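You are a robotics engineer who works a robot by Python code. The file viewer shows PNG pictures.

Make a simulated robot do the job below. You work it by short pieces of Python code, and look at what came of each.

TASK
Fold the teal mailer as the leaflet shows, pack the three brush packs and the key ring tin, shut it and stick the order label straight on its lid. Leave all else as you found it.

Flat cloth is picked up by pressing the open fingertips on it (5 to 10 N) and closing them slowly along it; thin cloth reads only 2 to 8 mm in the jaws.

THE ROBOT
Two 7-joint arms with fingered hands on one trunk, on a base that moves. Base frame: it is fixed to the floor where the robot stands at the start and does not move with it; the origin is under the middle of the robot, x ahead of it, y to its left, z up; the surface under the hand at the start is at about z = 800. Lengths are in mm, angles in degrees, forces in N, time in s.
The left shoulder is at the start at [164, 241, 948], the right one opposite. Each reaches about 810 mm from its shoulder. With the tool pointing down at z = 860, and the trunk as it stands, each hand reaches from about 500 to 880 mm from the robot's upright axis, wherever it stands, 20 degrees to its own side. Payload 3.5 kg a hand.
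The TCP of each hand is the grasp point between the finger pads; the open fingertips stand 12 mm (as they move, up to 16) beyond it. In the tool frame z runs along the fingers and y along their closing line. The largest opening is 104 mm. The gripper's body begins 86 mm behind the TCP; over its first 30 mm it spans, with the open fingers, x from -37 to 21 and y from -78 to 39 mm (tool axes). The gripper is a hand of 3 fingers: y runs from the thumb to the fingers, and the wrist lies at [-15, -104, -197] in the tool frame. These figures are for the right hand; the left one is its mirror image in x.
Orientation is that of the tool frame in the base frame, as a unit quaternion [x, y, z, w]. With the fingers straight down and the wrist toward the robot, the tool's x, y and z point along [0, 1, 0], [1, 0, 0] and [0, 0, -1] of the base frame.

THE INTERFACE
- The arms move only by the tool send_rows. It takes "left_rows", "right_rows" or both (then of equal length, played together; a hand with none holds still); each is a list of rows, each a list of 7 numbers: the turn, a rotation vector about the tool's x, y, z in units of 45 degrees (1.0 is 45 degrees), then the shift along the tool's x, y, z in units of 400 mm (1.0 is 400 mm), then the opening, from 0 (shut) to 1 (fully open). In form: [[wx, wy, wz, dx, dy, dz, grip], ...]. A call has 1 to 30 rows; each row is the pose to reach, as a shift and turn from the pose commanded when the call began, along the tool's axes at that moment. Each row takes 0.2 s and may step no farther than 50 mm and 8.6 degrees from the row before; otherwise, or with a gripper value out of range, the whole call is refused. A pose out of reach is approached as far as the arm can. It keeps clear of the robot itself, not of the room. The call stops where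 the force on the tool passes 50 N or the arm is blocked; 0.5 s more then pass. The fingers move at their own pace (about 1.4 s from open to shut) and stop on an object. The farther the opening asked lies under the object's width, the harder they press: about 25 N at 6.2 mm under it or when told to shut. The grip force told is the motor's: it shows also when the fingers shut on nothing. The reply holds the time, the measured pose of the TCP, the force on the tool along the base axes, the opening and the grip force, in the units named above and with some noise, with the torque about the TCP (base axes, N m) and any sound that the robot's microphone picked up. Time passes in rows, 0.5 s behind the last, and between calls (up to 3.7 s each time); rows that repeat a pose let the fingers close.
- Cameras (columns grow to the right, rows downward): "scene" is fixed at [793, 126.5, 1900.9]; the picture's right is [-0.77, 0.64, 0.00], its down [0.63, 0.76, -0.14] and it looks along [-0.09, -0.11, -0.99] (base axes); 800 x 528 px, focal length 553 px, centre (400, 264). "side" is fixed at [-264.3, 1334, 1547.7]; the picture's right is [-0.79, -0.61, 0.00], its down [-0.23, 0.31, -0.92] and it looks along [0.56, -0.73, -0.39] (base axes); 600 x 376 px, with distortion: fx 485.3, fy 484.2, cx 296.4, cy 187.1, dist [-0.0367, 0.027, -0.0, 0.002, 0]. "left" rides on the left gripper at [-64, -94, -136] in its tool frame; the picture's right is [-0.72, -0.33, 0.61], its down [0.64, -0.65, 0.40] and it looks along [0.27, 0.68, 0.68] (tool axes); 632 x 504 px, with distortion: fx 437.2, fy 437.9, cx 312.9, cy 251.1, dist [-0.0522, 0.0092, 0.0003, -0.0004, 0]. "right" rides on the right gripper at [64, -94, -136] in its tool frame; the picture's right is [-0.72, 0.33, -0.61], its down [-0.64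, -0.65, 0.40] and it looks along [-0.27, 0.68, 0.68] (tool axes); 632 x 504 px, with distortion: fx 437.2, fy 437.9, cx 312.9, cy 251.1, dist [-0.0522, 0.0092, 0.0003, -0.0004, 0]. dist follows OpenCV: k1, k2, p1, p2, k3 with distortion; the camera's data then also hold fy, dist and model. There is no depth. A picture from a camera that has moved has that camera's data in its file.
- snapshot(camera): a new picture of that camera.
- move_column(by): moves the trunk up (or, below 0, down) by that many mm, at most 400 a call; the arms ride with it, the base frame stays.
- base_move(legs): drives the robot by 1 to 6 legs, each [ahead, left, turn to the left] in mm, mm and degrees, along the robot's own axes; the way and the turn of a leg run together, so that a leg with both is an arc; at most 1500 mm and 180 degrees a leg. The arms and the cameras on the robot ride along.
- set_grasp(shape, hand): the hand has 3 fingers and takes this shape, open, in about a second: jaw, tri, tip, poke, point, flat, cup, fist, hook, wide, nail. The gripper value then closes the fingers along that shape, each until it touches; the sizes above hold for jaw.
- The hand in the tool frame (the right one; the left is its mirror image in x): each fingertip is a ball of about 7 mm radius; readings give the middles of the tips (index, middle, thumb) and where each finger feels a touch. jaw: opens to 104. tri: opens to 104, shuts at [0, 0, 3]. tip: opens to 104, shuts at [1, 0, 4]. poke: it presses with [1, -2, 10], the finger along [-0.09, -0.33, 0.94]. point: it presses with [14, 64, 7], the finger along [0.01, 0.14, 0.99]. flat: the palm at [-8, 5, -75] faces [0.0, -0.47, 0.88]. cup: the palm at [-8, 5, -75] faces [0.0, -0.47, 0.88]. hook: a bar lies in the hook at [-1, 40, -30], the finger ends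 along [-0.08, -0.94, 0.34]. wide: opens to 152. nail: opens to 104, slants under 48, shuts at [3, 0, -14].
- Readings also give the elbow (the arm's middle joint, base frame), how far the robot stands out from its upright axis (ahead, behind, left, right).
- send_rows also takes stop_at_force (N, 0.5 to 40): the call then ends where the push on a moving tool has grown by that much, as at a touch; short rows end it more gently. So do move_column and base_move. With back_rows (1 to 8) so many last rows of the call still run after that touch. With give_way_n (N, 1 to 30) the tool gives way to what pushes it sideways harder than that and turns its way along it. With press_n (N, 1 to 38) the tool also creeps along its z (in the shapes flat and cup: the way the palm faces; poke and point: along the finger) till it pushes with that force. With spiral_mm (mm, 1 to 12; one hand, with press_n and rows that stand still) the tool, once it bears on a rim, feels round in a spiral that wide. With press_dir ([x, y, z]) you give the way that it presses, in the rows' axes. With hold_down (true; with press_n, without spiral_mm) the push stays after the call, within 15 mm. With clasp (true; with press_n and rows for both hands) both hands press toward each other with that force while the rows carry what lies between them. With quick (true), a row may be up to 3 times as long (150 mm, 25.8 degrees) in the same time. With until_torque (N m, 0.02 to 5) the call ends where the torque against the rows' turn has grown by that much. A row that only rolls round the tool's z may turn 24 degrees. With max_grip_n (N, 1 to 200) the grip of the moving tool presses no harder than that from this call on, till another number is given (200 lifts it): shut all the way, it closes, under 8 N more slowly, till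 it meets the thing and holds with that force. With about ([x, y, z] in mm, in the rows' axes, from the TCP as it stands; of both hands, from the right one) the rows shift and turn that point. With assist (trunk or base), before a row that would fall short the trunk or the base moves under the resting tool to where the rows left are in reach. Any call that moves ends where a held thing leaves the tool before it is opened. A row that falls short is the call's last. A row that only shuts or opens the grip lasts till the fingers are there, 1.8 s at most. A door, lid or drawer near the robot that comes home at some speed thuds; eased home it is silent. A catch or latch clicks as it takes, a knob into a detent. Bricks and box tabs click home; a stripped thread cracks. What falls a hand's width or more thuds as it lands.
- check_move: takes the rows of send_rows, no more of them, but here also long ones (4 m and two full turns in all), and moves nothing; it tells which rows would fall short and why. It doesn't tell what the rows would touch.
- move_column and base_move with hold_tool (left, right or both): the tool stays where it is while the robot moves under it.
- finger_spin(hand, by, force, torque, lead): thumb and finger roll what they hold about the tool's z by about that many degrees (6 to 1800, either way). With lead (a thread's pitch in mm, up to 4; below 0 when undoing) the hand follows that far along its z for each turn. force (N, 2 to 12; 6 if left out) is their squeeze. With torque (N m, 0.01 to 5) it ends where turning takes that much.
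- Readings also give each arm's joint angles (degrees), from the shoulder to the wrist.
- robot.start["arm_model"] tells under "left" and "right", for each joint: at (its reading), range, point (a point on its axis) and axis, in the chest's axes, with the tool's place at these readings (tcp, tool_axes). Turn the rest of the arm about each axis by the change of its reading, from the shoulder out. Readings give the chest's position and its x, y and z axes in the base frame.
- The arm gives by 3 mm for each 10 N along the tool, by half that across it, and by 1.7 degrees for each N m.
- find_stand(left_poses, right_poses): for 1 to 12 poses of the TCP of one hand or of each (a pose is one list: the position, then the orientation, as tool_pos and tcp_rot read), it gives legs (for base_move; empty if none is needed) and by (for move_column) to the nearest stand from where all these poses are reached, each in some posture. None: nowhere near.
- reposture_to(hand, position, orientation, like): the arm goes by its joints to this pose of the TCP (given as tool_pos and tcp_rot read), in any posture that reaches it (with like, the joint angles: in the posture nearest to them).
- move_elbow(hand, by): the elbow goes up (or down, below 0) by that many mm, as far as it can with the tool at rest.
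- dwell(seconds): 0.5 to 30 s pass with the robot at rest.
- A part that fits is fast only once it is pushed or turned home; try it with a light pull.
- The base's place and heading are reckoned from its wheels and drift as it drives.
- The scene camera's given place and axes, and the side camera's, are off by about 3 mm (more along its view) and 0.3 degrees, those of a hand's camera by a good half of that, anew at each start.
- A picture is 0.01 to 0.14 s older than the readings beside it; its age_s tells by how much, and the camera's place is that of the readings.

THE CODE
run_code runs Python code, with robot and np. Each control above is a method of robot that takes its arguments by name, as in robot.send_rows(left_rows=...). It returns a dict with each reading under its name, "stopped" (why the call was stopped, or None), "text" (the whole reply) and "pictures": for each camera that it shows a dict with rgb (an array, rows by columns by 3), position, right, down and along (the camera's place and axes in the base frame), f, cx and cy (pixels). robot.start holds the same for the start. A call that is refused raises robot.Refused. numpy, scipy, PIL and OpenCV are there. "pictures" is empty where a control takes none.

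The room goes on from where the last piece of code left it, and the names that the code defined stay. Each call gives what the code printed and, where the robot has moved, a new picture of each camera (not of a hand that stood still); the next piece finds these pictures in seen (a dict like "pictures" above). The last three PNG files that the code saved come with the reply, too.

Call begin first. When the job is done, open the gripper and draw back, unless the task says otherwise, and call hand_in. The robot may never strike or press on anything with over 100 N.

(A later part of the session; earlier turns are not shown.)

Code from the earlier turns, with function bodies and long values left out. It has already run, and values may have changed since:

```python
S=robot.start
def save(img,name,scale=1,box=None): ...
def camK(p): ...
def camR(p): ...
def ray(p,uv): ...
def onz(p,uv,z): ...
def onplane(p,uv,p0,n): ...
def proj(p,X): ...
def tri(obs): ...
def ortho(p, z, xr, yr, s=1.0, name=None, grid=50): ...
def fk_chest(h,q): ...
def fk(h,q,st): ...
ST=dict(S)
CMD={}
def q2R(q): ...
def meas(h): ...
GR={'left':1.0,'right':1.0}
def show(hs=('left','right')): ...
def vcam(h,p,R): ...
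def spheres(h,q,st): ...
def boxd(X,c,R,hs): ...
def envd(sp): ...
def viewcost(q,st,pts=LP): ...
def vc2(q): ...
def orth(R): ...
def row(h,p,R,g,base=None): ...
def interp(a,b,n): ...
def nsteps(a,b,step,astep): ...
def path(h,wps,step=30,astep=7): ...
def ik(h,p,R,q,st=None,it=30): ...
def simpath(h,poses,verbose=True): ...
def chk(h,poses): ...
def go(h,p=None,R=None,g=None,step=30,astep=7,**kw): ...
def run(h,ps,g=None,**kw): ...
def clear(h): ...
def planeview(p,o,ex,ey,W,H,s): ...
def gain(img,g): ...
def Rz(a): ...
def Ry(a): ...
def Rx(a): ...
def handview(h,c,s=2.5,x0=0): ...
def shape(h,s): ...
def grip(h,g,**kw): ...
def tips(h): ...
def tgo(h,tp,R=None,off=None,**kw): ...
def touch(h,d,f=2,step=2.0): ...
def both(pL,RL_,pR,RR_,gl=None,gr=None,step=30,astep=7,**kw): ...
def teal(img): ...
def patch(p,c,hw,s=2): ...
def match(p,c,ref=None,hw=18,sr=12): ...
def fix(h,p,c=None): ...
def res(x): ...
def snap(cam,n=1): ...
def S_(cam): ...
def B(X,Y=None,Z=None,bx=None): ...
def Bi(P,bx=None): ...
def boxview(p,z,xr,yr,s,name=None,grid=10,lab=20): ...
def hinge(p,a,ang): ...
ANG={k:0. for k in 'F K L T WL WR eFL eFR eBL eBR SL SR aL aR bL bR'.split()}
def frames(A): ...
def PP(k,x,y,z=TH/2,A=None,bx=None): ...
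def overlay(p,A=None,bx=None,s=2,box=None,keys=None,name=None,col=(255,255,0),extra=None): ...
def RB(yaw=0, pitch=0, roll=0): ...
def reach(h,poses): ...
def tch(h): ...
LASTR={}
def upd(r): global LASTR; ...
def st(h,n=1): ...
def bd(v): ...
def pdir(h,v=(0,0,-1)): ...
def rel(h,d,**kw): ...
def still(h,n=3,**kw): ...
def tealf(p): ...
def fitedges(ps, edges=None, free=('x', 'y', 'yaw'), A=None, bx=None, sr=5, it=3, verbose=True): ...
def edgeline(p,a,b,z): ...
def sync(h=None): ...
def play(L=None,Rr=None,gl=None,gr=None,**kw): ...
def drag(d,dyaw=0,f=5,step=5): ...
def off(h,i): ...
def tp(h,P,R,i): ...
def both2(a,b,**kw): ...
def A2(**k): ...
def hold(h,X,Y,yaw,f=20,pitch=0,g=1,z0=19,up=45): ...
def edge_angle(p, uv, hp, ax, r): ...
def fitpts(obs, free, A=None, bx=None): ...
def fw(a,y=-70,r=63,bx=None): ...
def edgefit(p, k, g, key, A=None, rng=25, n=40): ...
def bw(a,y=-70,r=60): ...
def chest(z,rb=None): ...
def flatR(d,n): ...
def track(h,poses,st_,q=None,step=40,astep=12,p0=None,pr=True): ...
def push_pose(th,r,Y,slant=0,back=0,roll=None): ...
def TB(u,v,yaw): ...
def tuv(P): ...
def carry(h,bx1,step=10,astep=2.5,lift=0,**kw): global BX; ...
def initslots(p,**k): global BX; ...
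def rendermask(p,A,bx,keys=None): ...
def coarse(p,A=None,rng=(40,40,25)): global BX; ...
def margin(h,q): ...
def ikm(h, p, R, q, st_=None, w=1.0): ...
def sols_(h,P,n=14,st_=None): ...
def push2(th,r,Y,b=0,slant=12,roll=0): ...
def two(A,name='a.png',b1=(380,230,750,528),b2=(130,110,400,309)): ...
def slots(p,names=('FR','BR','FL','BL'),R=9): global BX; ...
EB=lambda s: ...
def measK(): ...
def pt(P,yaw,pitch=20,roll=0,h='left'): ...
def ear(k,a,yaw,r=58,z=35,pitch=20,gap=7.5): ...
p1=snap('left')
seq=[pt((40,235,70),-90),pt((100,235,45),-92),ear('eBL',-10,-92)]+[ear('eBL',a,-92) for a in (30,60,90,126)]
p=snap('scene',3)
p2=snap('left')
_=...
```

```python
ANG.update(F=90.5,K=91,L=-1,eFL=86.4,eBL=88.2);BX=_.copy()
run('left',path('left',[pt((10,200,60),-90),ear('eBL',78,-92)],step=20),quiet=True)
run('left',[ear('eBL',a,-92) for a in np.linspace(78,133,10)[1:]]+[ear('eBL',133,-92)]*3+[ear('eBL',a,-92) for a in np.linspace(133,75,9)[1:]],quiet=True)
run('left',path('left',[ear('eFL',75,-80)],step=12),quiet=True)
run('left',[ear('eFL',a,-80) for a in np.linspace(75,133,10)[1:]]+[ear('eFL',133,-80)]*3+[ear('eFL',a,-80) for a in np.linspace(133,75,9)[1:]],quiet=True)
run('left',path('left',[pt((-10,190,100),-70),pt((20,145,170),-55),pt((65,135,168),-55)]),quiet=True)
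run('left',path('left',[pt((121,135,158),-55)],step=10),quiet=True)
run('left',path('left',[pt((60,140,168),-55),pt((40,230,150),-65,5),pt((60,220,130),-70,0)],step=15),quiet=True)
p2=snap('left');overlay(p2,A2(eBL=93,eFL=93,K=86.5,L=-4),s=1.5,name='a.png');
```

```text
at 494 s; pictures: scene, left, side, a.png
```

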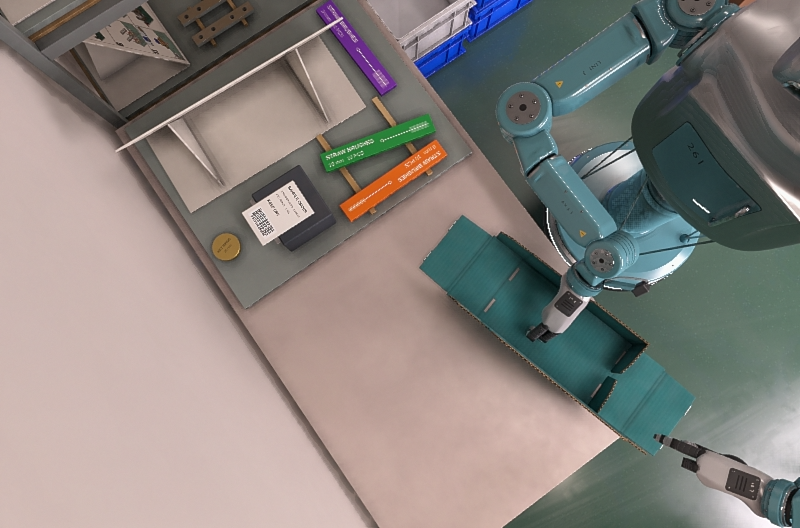

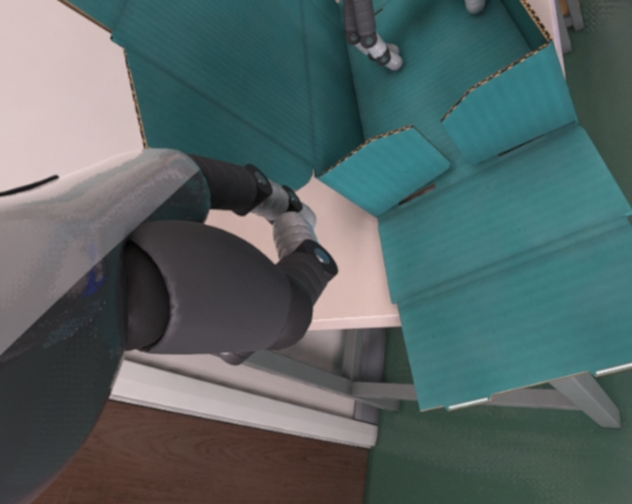

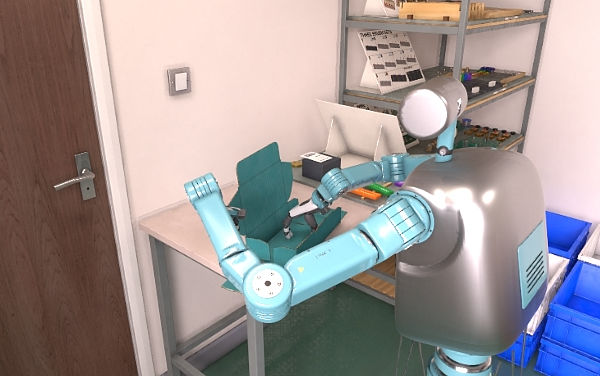

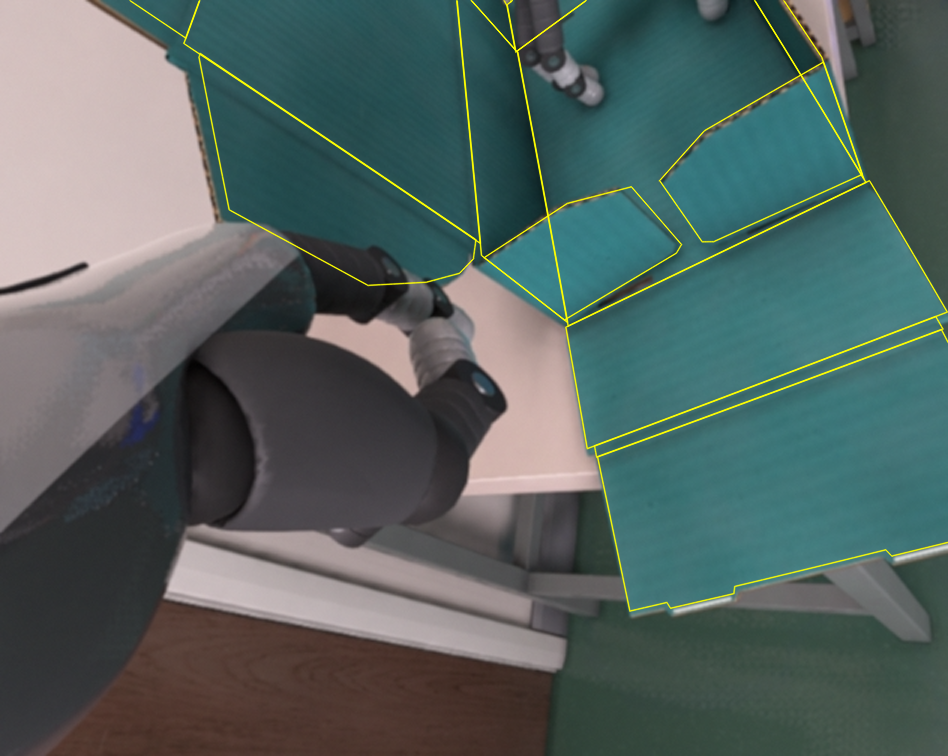

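```python
ANG.update(F=90.5,K=85,L=-5,eFL=92,eBL=92)
go('left',B(20,300,110),RB(-85,20),quiet=True)
shape('left','nail');grip('left',0.4);TNL=off('left',2);print(ST['left_fingertips'],[tuv(B(0,Y,0)).round() for Y in (250,275)])
def sw(s,side='L',r=60,X=0,pitch=None,yaw=None,bend=None):
    sg=1 if side=='L' else -1
    bend=np.interp(s,[0,6,35,90],[0,0,13,15]) if bend is None else bend
    A=A2(**{'S'+side:s,'a'+side:bend,'b'+side:bend})
    R=RB(-90*sg if yaw is None else yaw,np.interp(s+2*bend,[0,30,70,120],[30,27,12,5]) if pitch is None else pitch)
    return (PP('b'+side,X,sg*(216.5+r),-7.5,A)-R@(TNL*[sg,1,1]),R)
p0,R0=sw(-2)
seq=[(p0+bd((0,32,40)),R0),(p0+bd((0,32,0)),R0),(p0,R0)]+[sw(s) for s in (20,45,70,86)]
track('left',seq,ST)
run('left',path('left',seq[:1]),quiet=True);run('left',path('left',seq[1:3],step=8),quiet=True);st('left');show('left')
for a0,a1 in((-2,15),(15,35)):
    run('left',[sw(a) for a in np.linspace(a0,a1,8)[1:]]+[sw(a1)]*3,quiet=True);st('left')
    if np.linalg.norm(LASTR['left_mean force'])>4: break
two(A2(SL=35,aL=13,bL=13),b1=(420,220,790,520));
```

```text
[[-2.0, 25.6, -15.4], [8.8, -3.6, -47.6], [-0.8, -26.8, -14.8]] [array([39.,  6.]), array([32., 30.])]
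left err 0 max 0 [22, 59, 1, 89, 124, -81, -78] elb [189, 744, 926]
left err 0 max 0 [21, 56, -1, 85, 122, -81, -83] elb [189, 735, 911]
left err 0 max 0 [23, 54, -4, 89, 120, -77, -79] elb [194, 728, 903]
left err 0 max 0 [28, 60, -4, 97, 119, -76, -67] elb [205, 744, 933]
left err 0 max 0 [51, 58, -18, 106, 104, -82, -42] elb [263, 730, 956]
left err 0 max 0 [64, 49, -27, 107, 96, -86, -30] elb [313, 695, 959]
left err 0 max 0 [69, 43, -32, 106, 91, -87, -25] elb [340, 668, 961]
left tips [[-1.4, 228.6, 14.5], [7.9, 272.4, 27.1], [-2.0, 278.0, -12.8]] F [ 0.4 -1.   0. ] touch None w 41.5
left p [494.6, 538.5, 788.9] F [0.6, -0.9, 0.0] w 41.5 gF 0.0 q [22, 54, -3, 90, 119, -76, -79] elb [194, 729, 903]
left tips [[-0.7, 225.3, 61.7], [8.6, 268.8, 75.7], [-1.9, 276.5, 35.9]] F [ 0.3  0.5 -0.3] touch [None, None, [-1.2, -22.8, -19.0]] w 41.9
left tips [[-0.8, 184.8, 109.3], [8.5, 224.2, 132.4], [-1.1, 239.3, 96.2]] F [ 0.   0.8 -0.1] touch [None, None, [-0.5, -22.5, -16.7]] w 41.9
at 506 s; pictures: scene, left, side, a.png
```

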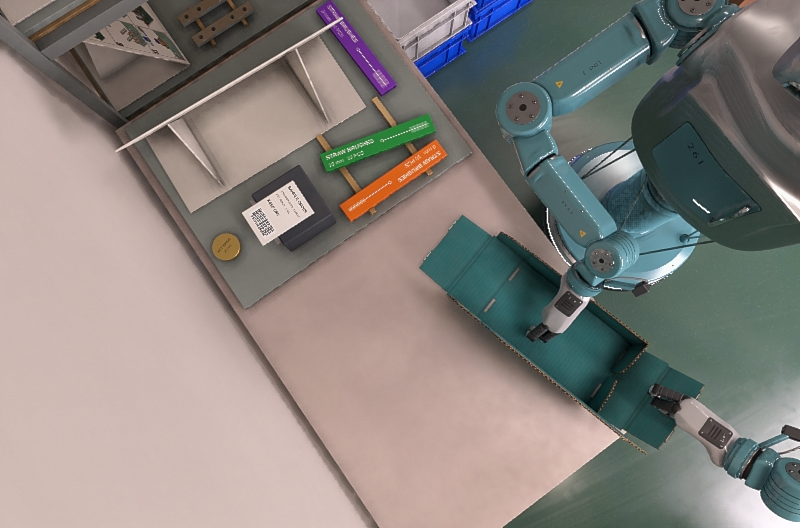

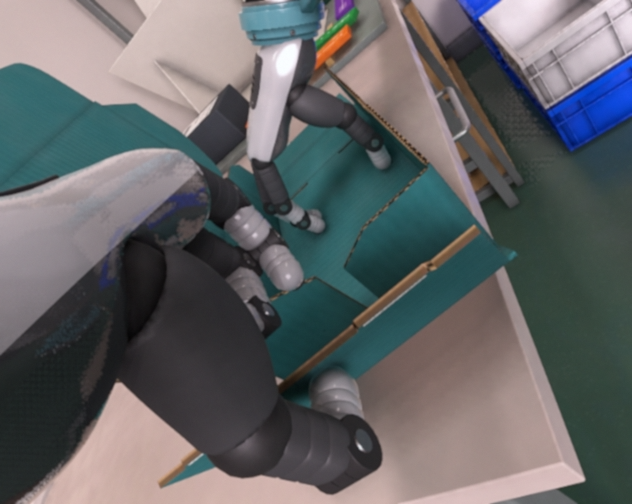

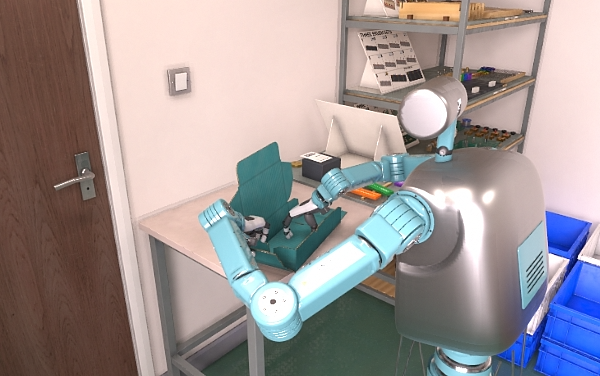

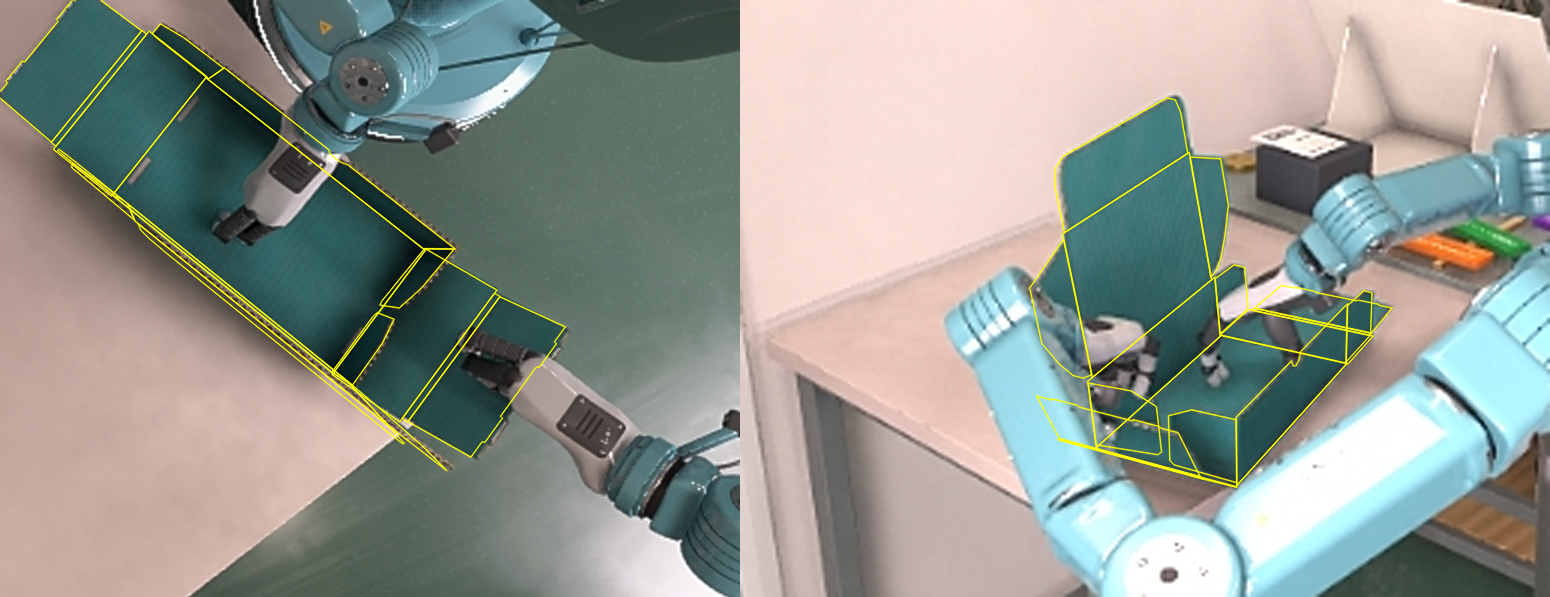

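```python
for a0,a1 in((35,60),(60,76),(76,88)):
    run('left',[sw(a) for a in np.linspace(a0,a1,7)[1:]]+[sw(a1)]*3,quiet=True);st('left')
    if np.linalg.norm(LASTR['left_mean force'])>4: break
two(A2(SL=a1,aL=15,bL=15),'a.png',b1=(420,220,790,520));
run('left',[sw(s,bend=b,r=61) for s,b in zip(np.linspace(a1,48,10),np.linspace(15,2,10))],quiet=True);st('left')
rel('left',(0,10,35),step=10);rel('left',(0,40,20))
two(A2(SL=56,aL=5,bL=5),'b.png',b1=(420,220,790,520));
```

```text
left tips [[-0.4, 132.9, 138.0], [8.9, 169.8, 164.9], [-2.0, 189.3, 129.4]] F [ 0.4  0.6 -0.3] touch [None, None, [-1.9, -22.0, -14.2]] w 41.9
left tips [[-2.0, 93.3, 142.4], [7.5, 129.0, 170.8], [-5.9, 149.8, 136.0]] F [ 0.6  0.8 -0.1] touch [None, None, [-1.9, -23.4, -10.0]] w 42.7
left tips [[-2.4, 62.9, 141.2], [6.8, 97.6, 170.9], [-3.7, 119.6, 136.9]] F [-0.3  1.5  0.3] touch [None, None, [0.8, -22.6, -7.1]] w 42.4
left tips [[-1.2, 183.0, 118.8], [8.1, 223.8, 139.4], [-1.5, 237.4, 101.4]] F [-0.8 -0.6 -0.4] touch None w 42.6
at 516 s; pictures: scene, left, side, a.png, b.png
```

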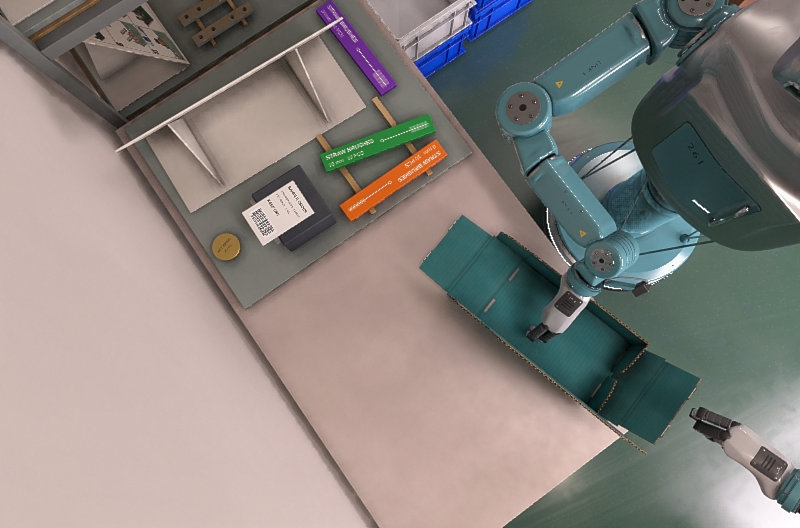

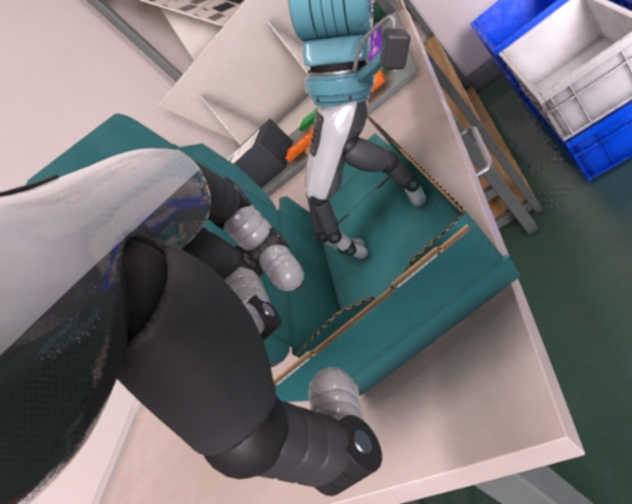

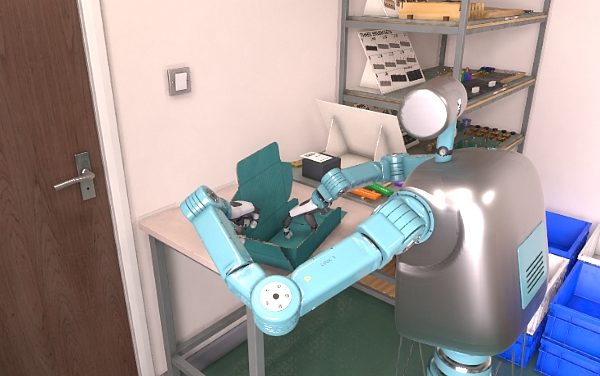

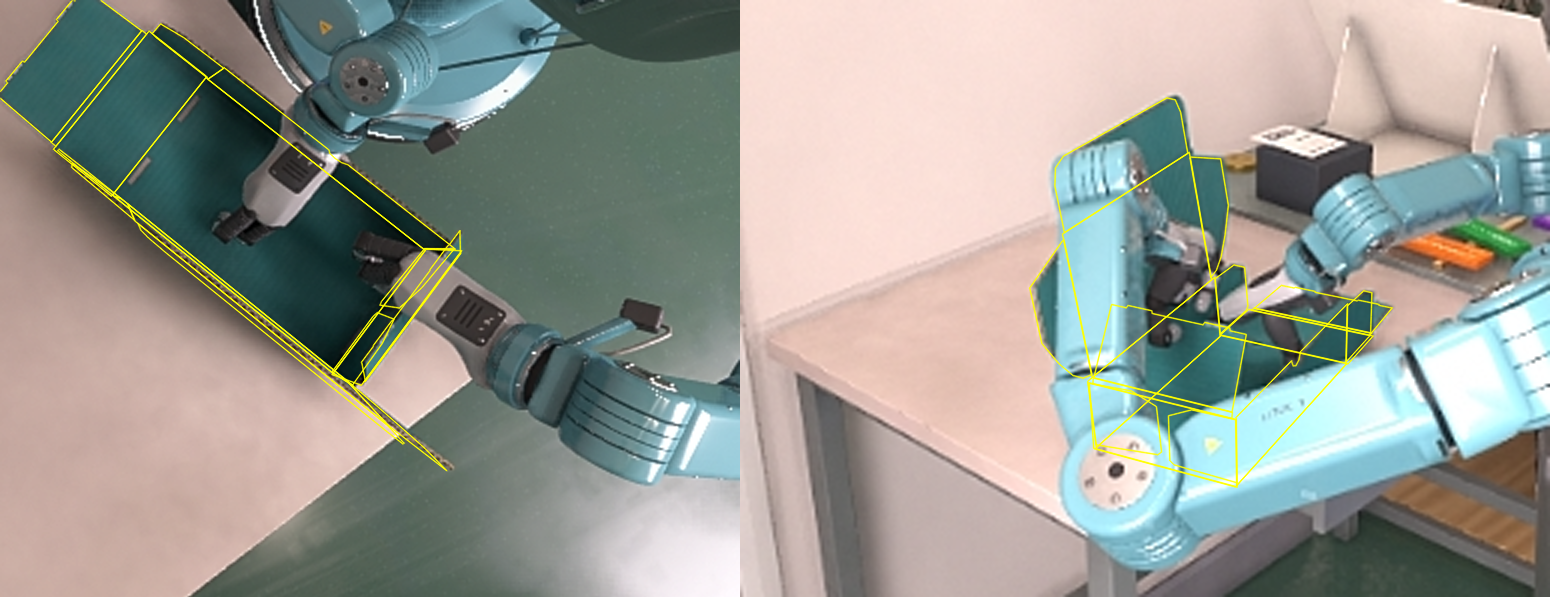

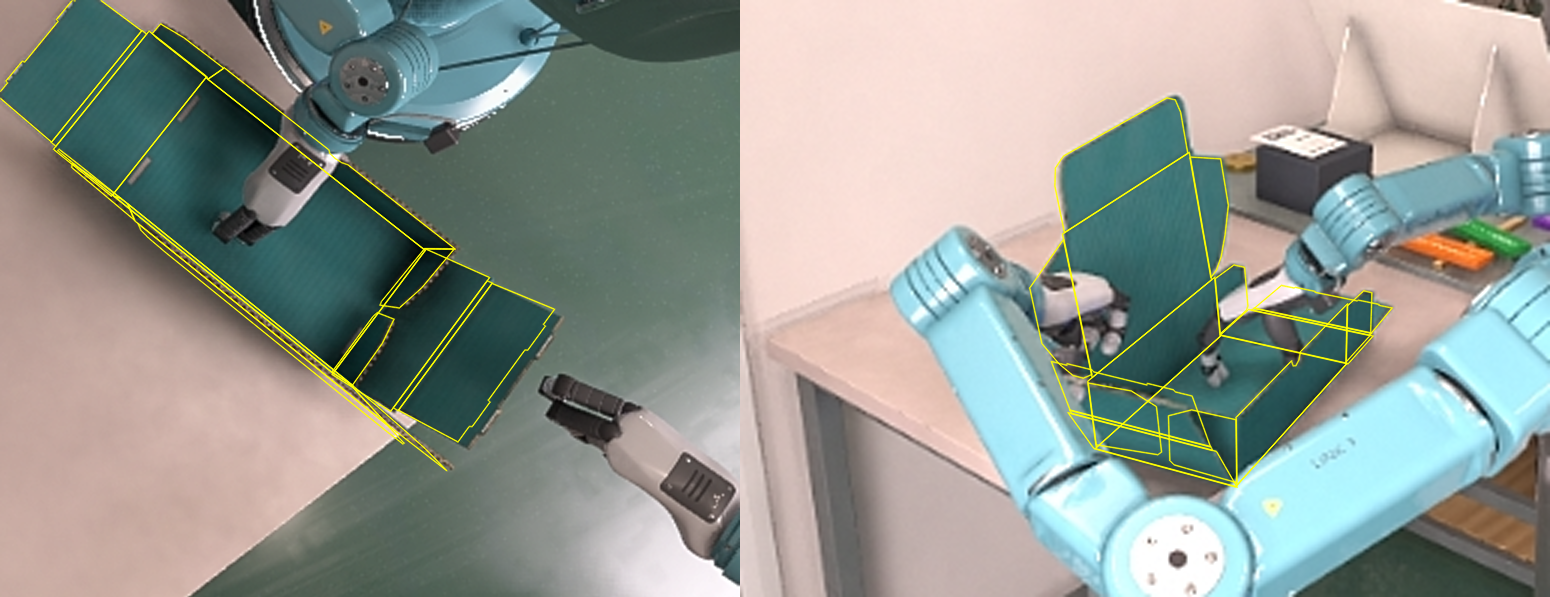

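```python
ANG.update(SL=52,aL=4,bL=4)
rel('left',(0,25,0));shape('left','jaw')
def jawpose(Pf,Pt,side='L',X=0):
    # fingertip and thumb centres in (|Y|,z)
    sg=1 if side=='L' else -1;Pf=np.array(Pf,float);Pt=np.array(Pt,float);v=Pf-Pt;d=np.linalg.norm(v);pit=np.degrees(np.arctan2(v[1],-v[0]))
    R=RB(-90*sg,pit);c=(Pf+Pt)/2
    return (B(X,sg*c[0],c[1])-R@np.array([0,0,3.5]),R),float(np.clip((d-12)/104,0,1))
def ftip(S,phi,r,gap=7.5):
    A=A2(SL=S,aL=phi/2,bL=phi/2);P=Bi(PP('bL',0,216.5+r,-gap,A));return P[1:]
def roll1(S,phi,side='L',r=55,pit=42,d=100):
    Pf=ftip(S,phi,r);return jawpose(Pf,Pf+d*np.array([np.cos(np.radians(pit)),-np.sin(np.radians(pit))]),side)
def roll2(phi,side='L',dr=0,dy=0):
    r=np.interp(phi,[90,120,150,180],[55,53,50,47])+dr;Pf=ftip(90,phi,r)
    Pt=(np.interp(phi,[30,60,80,180],[186,155,145.5,145.5])+dy,np.interp(phi,[30,60,90,120,150,180],[66,52,48,42,35,29]))
    return jawpose(Pf,Pt,side)
def runj(h,L,**kw):
    kw.setdefault('quiet',True)
    ps=[];gs=[];cur=CMD[h];g0=GR[h]
    for P,g in L:
        n=nsteps(cur,P,12,6);ps+=interp(cur,P,n);gs+=list(np.linspace(g0,g,n+1)[1:]);cur=P;g0=g
    return run(h,ps+[ps[-1]]*3,gs+[gs[-1]]*3,**kw)
(p0,R0),g0=roll1(44,4)
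seq=[(p0+bd((0,30,0)),R0),(p0,R0),roll1(70,26)[0]]+[roll2(f)[0] for f in (30,60,90,120,180)]
track('left',seq,ST)
run('left',path('left',seq[:1]),g0,quiet=True);run('left',path('left',seq[1:2],step=10),quiet=True);st('left')
runj('left',[roll1(s,f) for s,f in zip(np.linspace(50,88,8),np.linspace(8,30,8))]);st('left')
runj('left',[roll2(f) for f in np.linspace(35,65,6)]);st('left')
runj('left',[roll2(f) for f in np.linspace(70,95,6)]);st('left')
A=A2(SL=90,aL=47,bL=48);save(np.hstack([overlay(snap('left'),A,s=1.3),overlay(snap('right'),A,s=1.3)]),'a.png')
```

```text
left err 0 max 0 [21, 55, 11, 80, 131, -91, -81] elb [188, 735, 910]
left err 0 max 0 [21, 53, 9, 85, 130, -86, -78] elb [190, 729, 903]
left err 0 max 0 [27, 52, 3, 97, 126, -76, -66] elb [209, 722, 901]
left err 0 max 0 [31, 48, -3, 101, 121, -70, -62] elb [225, 704, 887]
left err 0 max 0 [32, 44, -6, 101, 119, -67, -63] elb [230, 690, 874]
left err 0 max 0 [40, 47, -15, 105, 107, -68, -52] elb [254, 697, 896]
left err 0 max 0 [50, 48, -25, 107, 94, -74, -40] elb [281, 694, 916]
left err 0 max 0 [58, 47, -34, 107, 84, -84, -33] elb [305, 686, 932]
left tips [[-6.8, 238.0, 90.4], [11.0, 236.7, 93.7], [-0.2, 313.7, 27.4]] F [-0.3  0.8 -0.3] touch None w 90.0
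left tips [[-5.0, 121.1, 130.0], [12.2, 120.1, 132.2], [1.5, 196.3, 64.9]] F [0.  2.  0.1] touch [None, [8.4, 51.8, 11.5], None] w 90.0
left tips [[-8.2, 86.2, 110.8], [9.0, 85.5, 111.5], [-1.7, 154.9, 48.6]] F [0.3 0.9 1.1] touch [None, [11.0, 48.8, 12.3], None] w 79.2
left tips [[-3.9, 78.8, 80.4], [12.5, 77.8, 81.4], [1.5, 146.5, 44.5]] F [-0.2  1.   1.2] touch [[-5.8, 33.2, 8.9], [11.9, 37.9, 11.8], [0.1, -33.6, 5.8]] w 62.6
at 529 s; pictures: scene, left, side, a.png
```

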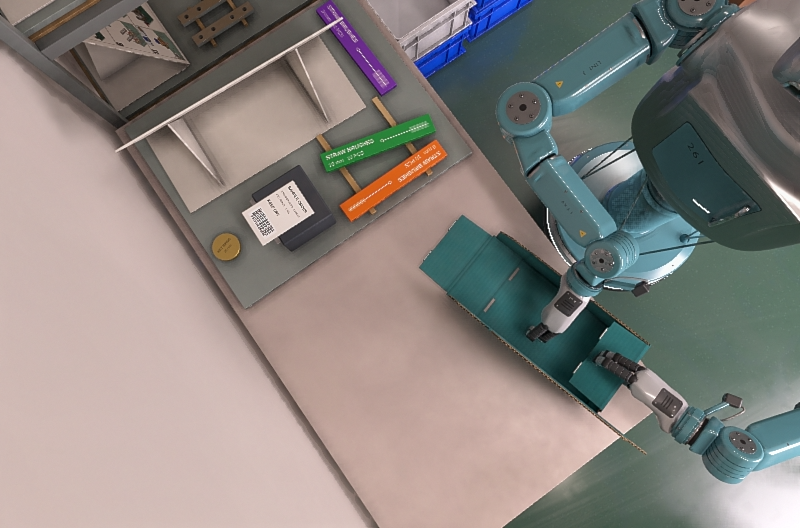

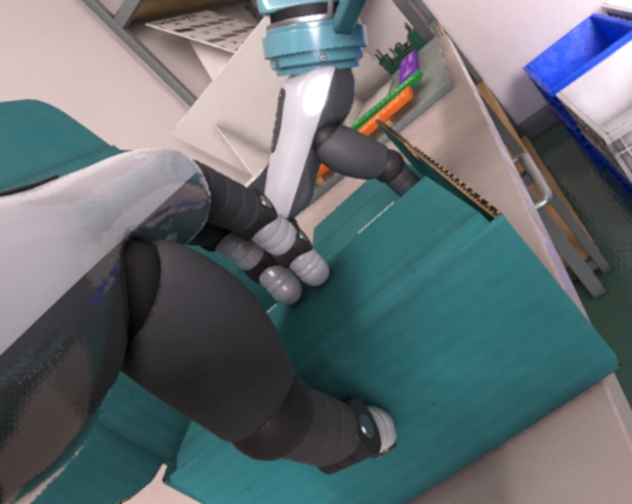

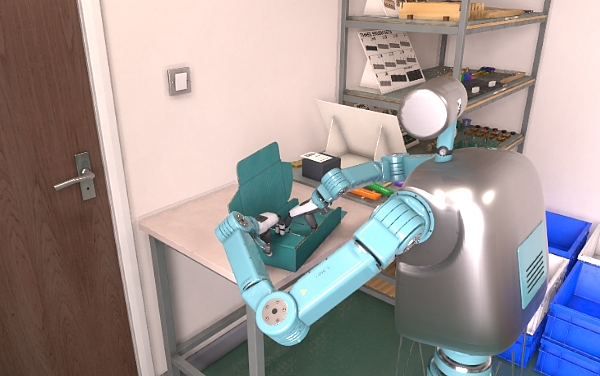

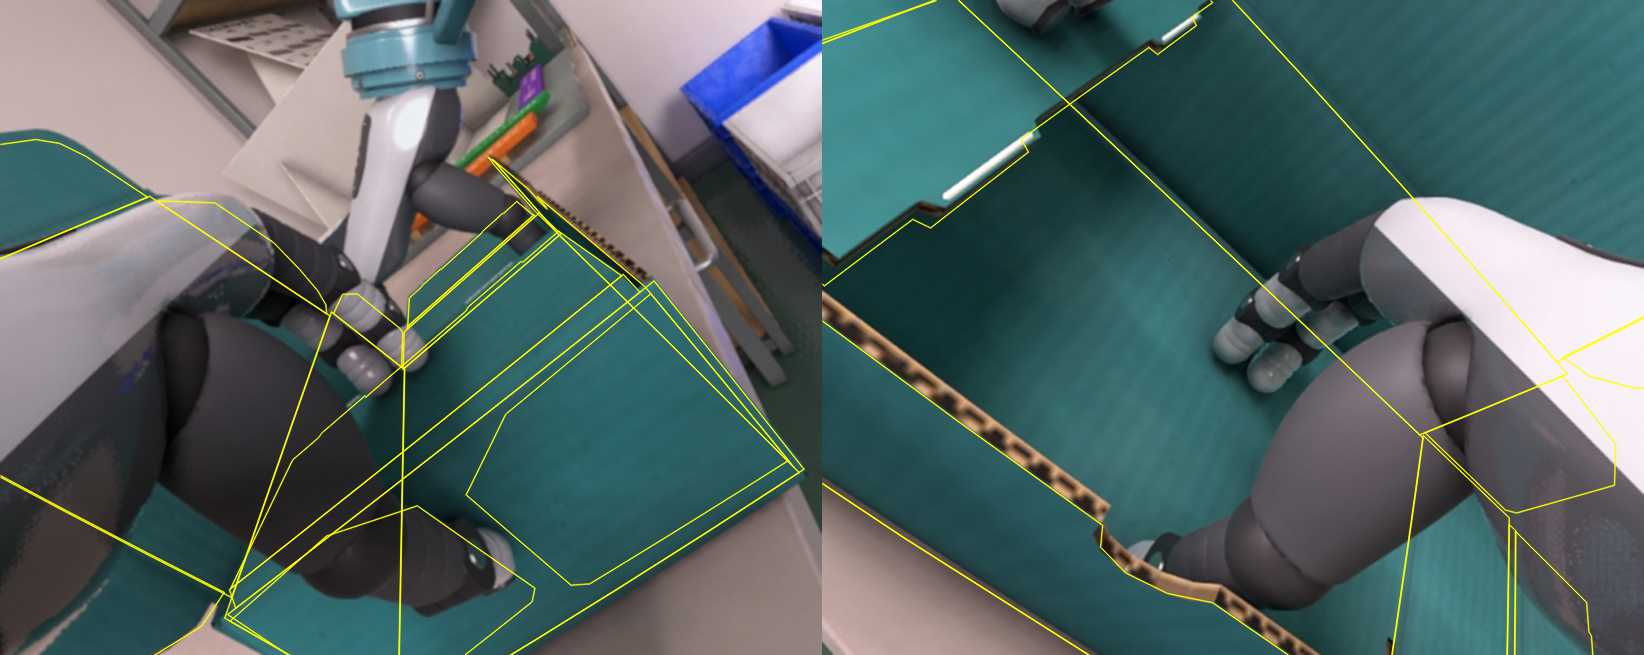

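```python
for f0,f1 in((95,125),(125,150),(150,168),(168,180)):
    r=runj('left',[roll2(f) for f in np.linspace(f0,f1,7)[1:]]);st('left');print(ST['left_grasp_force'],{k:v for k,v in r.items() if k not in S and 'touch' not in k and 'force' not in k and 'allow' not in k})
    if np.linalg.norm(LASTR['left_mean force'])>9: break
A=A2(SL=90,aL=f1/2,bL=f1/2);save(np.hstack([overlay(snap('left'),A,s=1.3),overlay(snap('right'),A,s=1.3)]),'a.png')
```

```text
left tips [[-5.8, 85.3, 55.0], [10.6, 85.2, 54.6], [0.4, 146.2, 41.4]] F [-0.1  1.6  2.3] touch [[-5.4, 24.9, 7.9], None, [0.1, -27.1, 5.2]] w 46.9
1.4 {'right_still pressing with': 20}
left tips [[-6.6, 101.1, 36.7], [11.3, 99.9, 38.6], [-1.0, 147.1, 35.1]] F [-0.1  1.6  1.4] touch [[-6.2, 15.7, 5.2], None, [0.4, -19.2, 3.1]] w 31.8
1.2 {'right_still pressing with': 20}
left tips [[-6.1, 111.6, 32.4], [10.9, 111.1, 32.5], [-0.4, 146.4, 32.8]] F [-0.2  1.3  3.9] touch [[-5.4, 12.1, 5.2], [10.7, 12.9, 4.8], [-0.3, -13.0, 3.1]] w 22.5
5.8 {'right_still pressing with': 20}
  off left 5.4 0.8
left tips [[-6.8, 113.4, 31.6], [9.7, 112.1, 32.1], [1.0, 145.6, 34.4]] F [ 2.2 -5.5  7.3] touch [[-6.7, 12.9, 3.0], [10.1, 12.0, 7.4], [-0.4, -10.5, 1.8]] w 20.6
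24.8 {'right_still pressing with': 20}
at 538 s; pictures: scene, left, side, a.png
```

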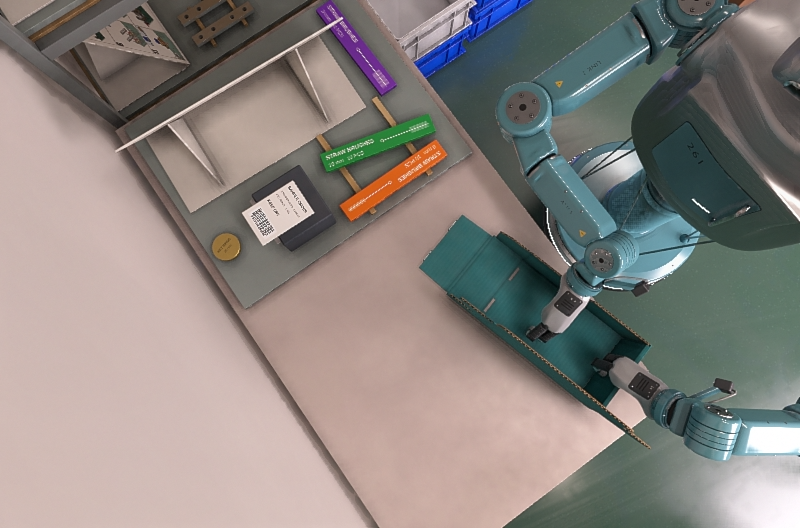

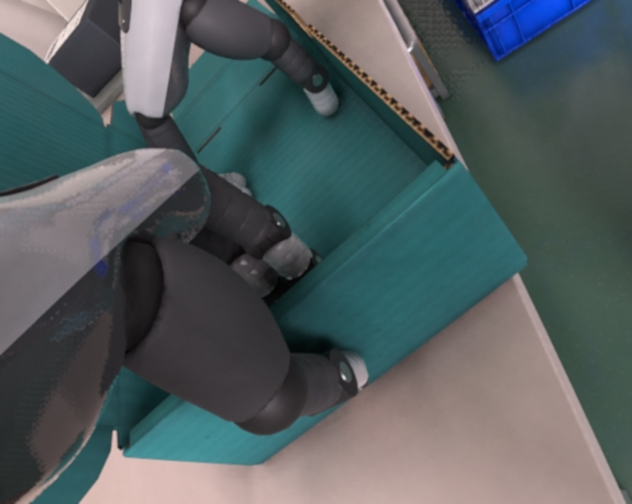

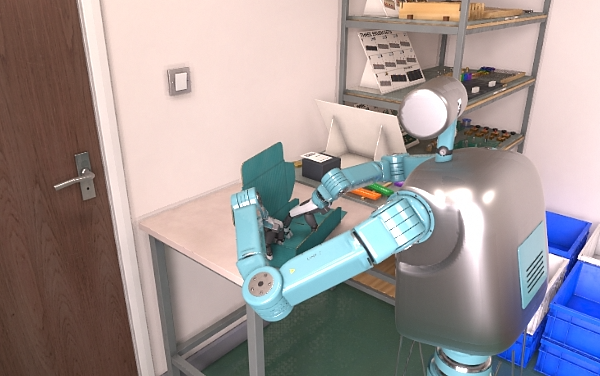

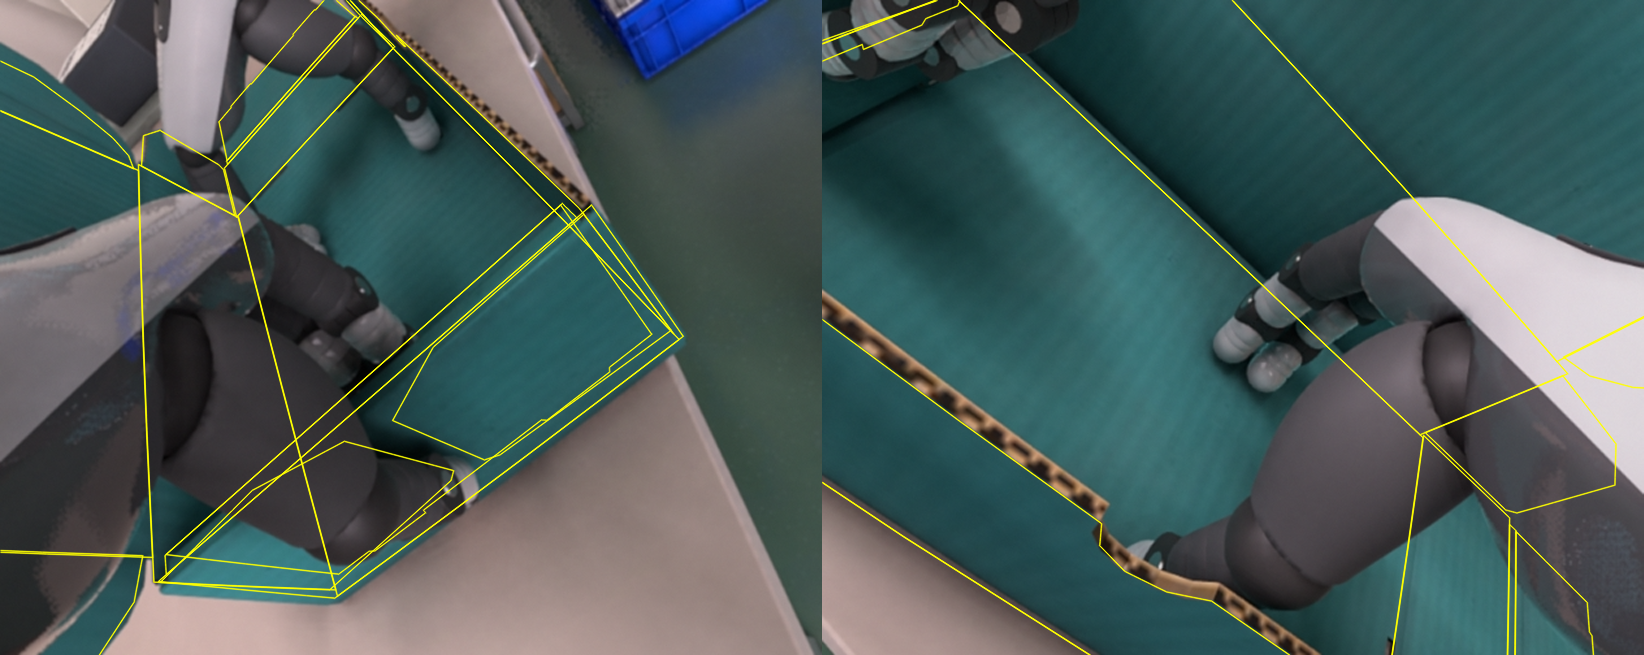

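```python
def snd(r): return {k:v for k,v in r.items() if k not in S and 'touch' not in k and 'force' not in k and 'allow' not in k and 'pressing' not in k}
r=runj('left',[jawpose((109,32),(146,32))]);st('left');print(ST['left_grasp_force'])
r=runj('left',[jawpose((105,15),(146,15))]);st('left');print(ST['left_grasp_force'])
r=runj('left',[jawpose((112,15),(146,15))]);st('left');print(ST['left_grasp_force'],snd(r))
r=runj('left',[jawpose((118,16),(144,16))]);st('left');print(ST['left_grasp_force'],snd(r))
r=runj('left',[jawpose((124,17),(142,17))]);st('left');print(ST['left_grasp_force'],snd(r))
save(snap('right')['rgb'],'a.png',3,(0,0,320,200))
```

```text
left tips [[-6.0, 108.5, 30.2], [11.3, 107.2, 30.1], [0.8, 147.0, 31.6]] F [0.3 1.2 1.4] touch [[-6.2, 13.6, 6.5], [11.1, 12.9, 4.6], [0.1, -13.5, 1.4]] w 27.7
9.0
left tips [[-8.2, 106.6, 14.7], [9.4, 103.9, 15.0], [-1.7, 147.2, 16.5]] F [0.  0.5 0.6] touch [[-6.1, 14.4, 5.5], None, [-0.1, -15.9, 2.6]] w 30.7
7.8
left tips [[-5.9, 112.6, 14.5], [10.6, 110.4, 14.5], [0.3, 146.1, 15.4]] F [-0.4  2.5  0.3] touch [[-6.7, 10.1, 5.1], None, [-0.1, -12.0, 1.8]] w 23.0
5.3 {}
left tips [[-5.0, 124.7, 16.3], [11.4, 122.4, 15.7], [0.6, 144.9, 16.1]] F [-0.9  5.8 -0. ] touch [[-6.0, 3.6, 2.3], None, [0.4, -7.1, 1.6]] w 12.9
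4.8 {'heard': 'click, click'}
left tips [[-6.3, 126.1, 14.8], [9.5, 124.6, 16.0], [0.6, 144.0, 16.5]] F [0.4 3.8 0. ] touch [[-5.4, 4.5, 2.9], [10.1, 3.4, 2.0], [0.6, -5.3, 1.4]] w 9.1
14.6 {}
at 545 s; pictures: scene, left, side, a.png
```

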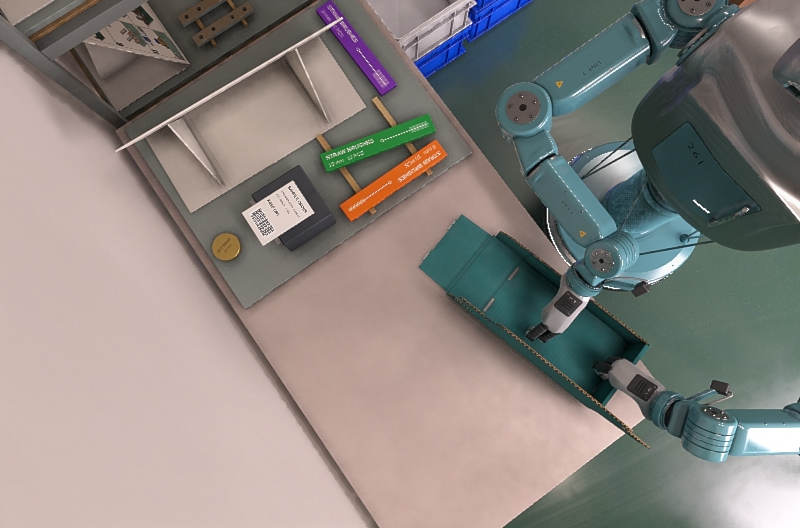

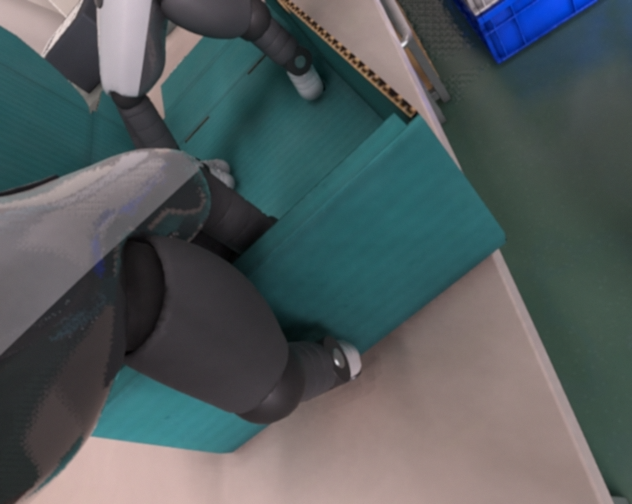

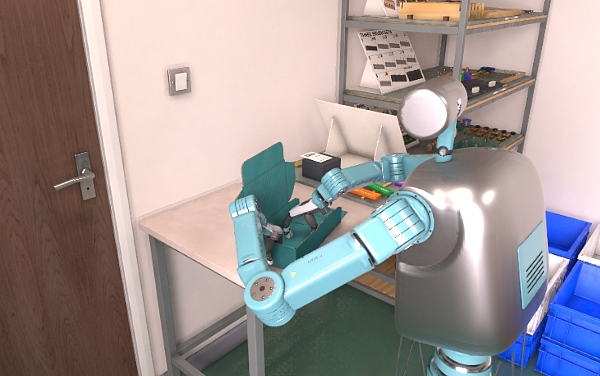

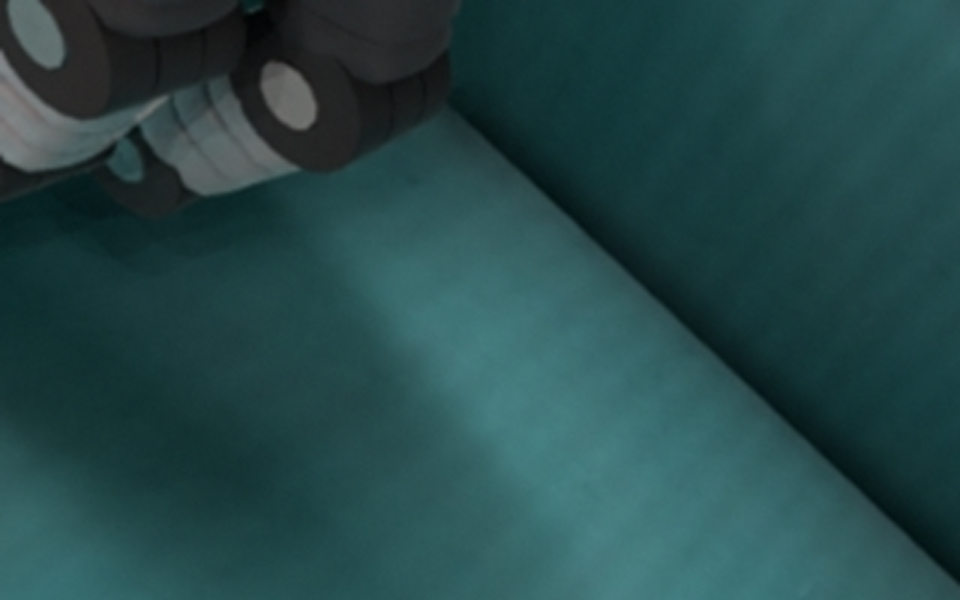

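```python
r=runj('left',[jawpose((108,16),(158,16))]);st('left');print(snd(r))
r=rel('left',(0,0,95),step=15);print(snd(r))
go('left',B(30,200,170),RB(-80,0),quiet=True)
ANG.update(SL=90,aL=90,bL=90,eFL=90,eBL=90,K=90,F=90)
pl=snap('left');overlay(pl,s=2,name='a.png');
```

```text
left tips [[-4.9, 105.4, 14.8], [9.7, 106.2, 15.0], [1.3, 158.8, 16.0]] F [0.1 0.2 0.3] touch None w 37.3
{}
{}
at 550 s; pictures: scene, left, side, a.png
```

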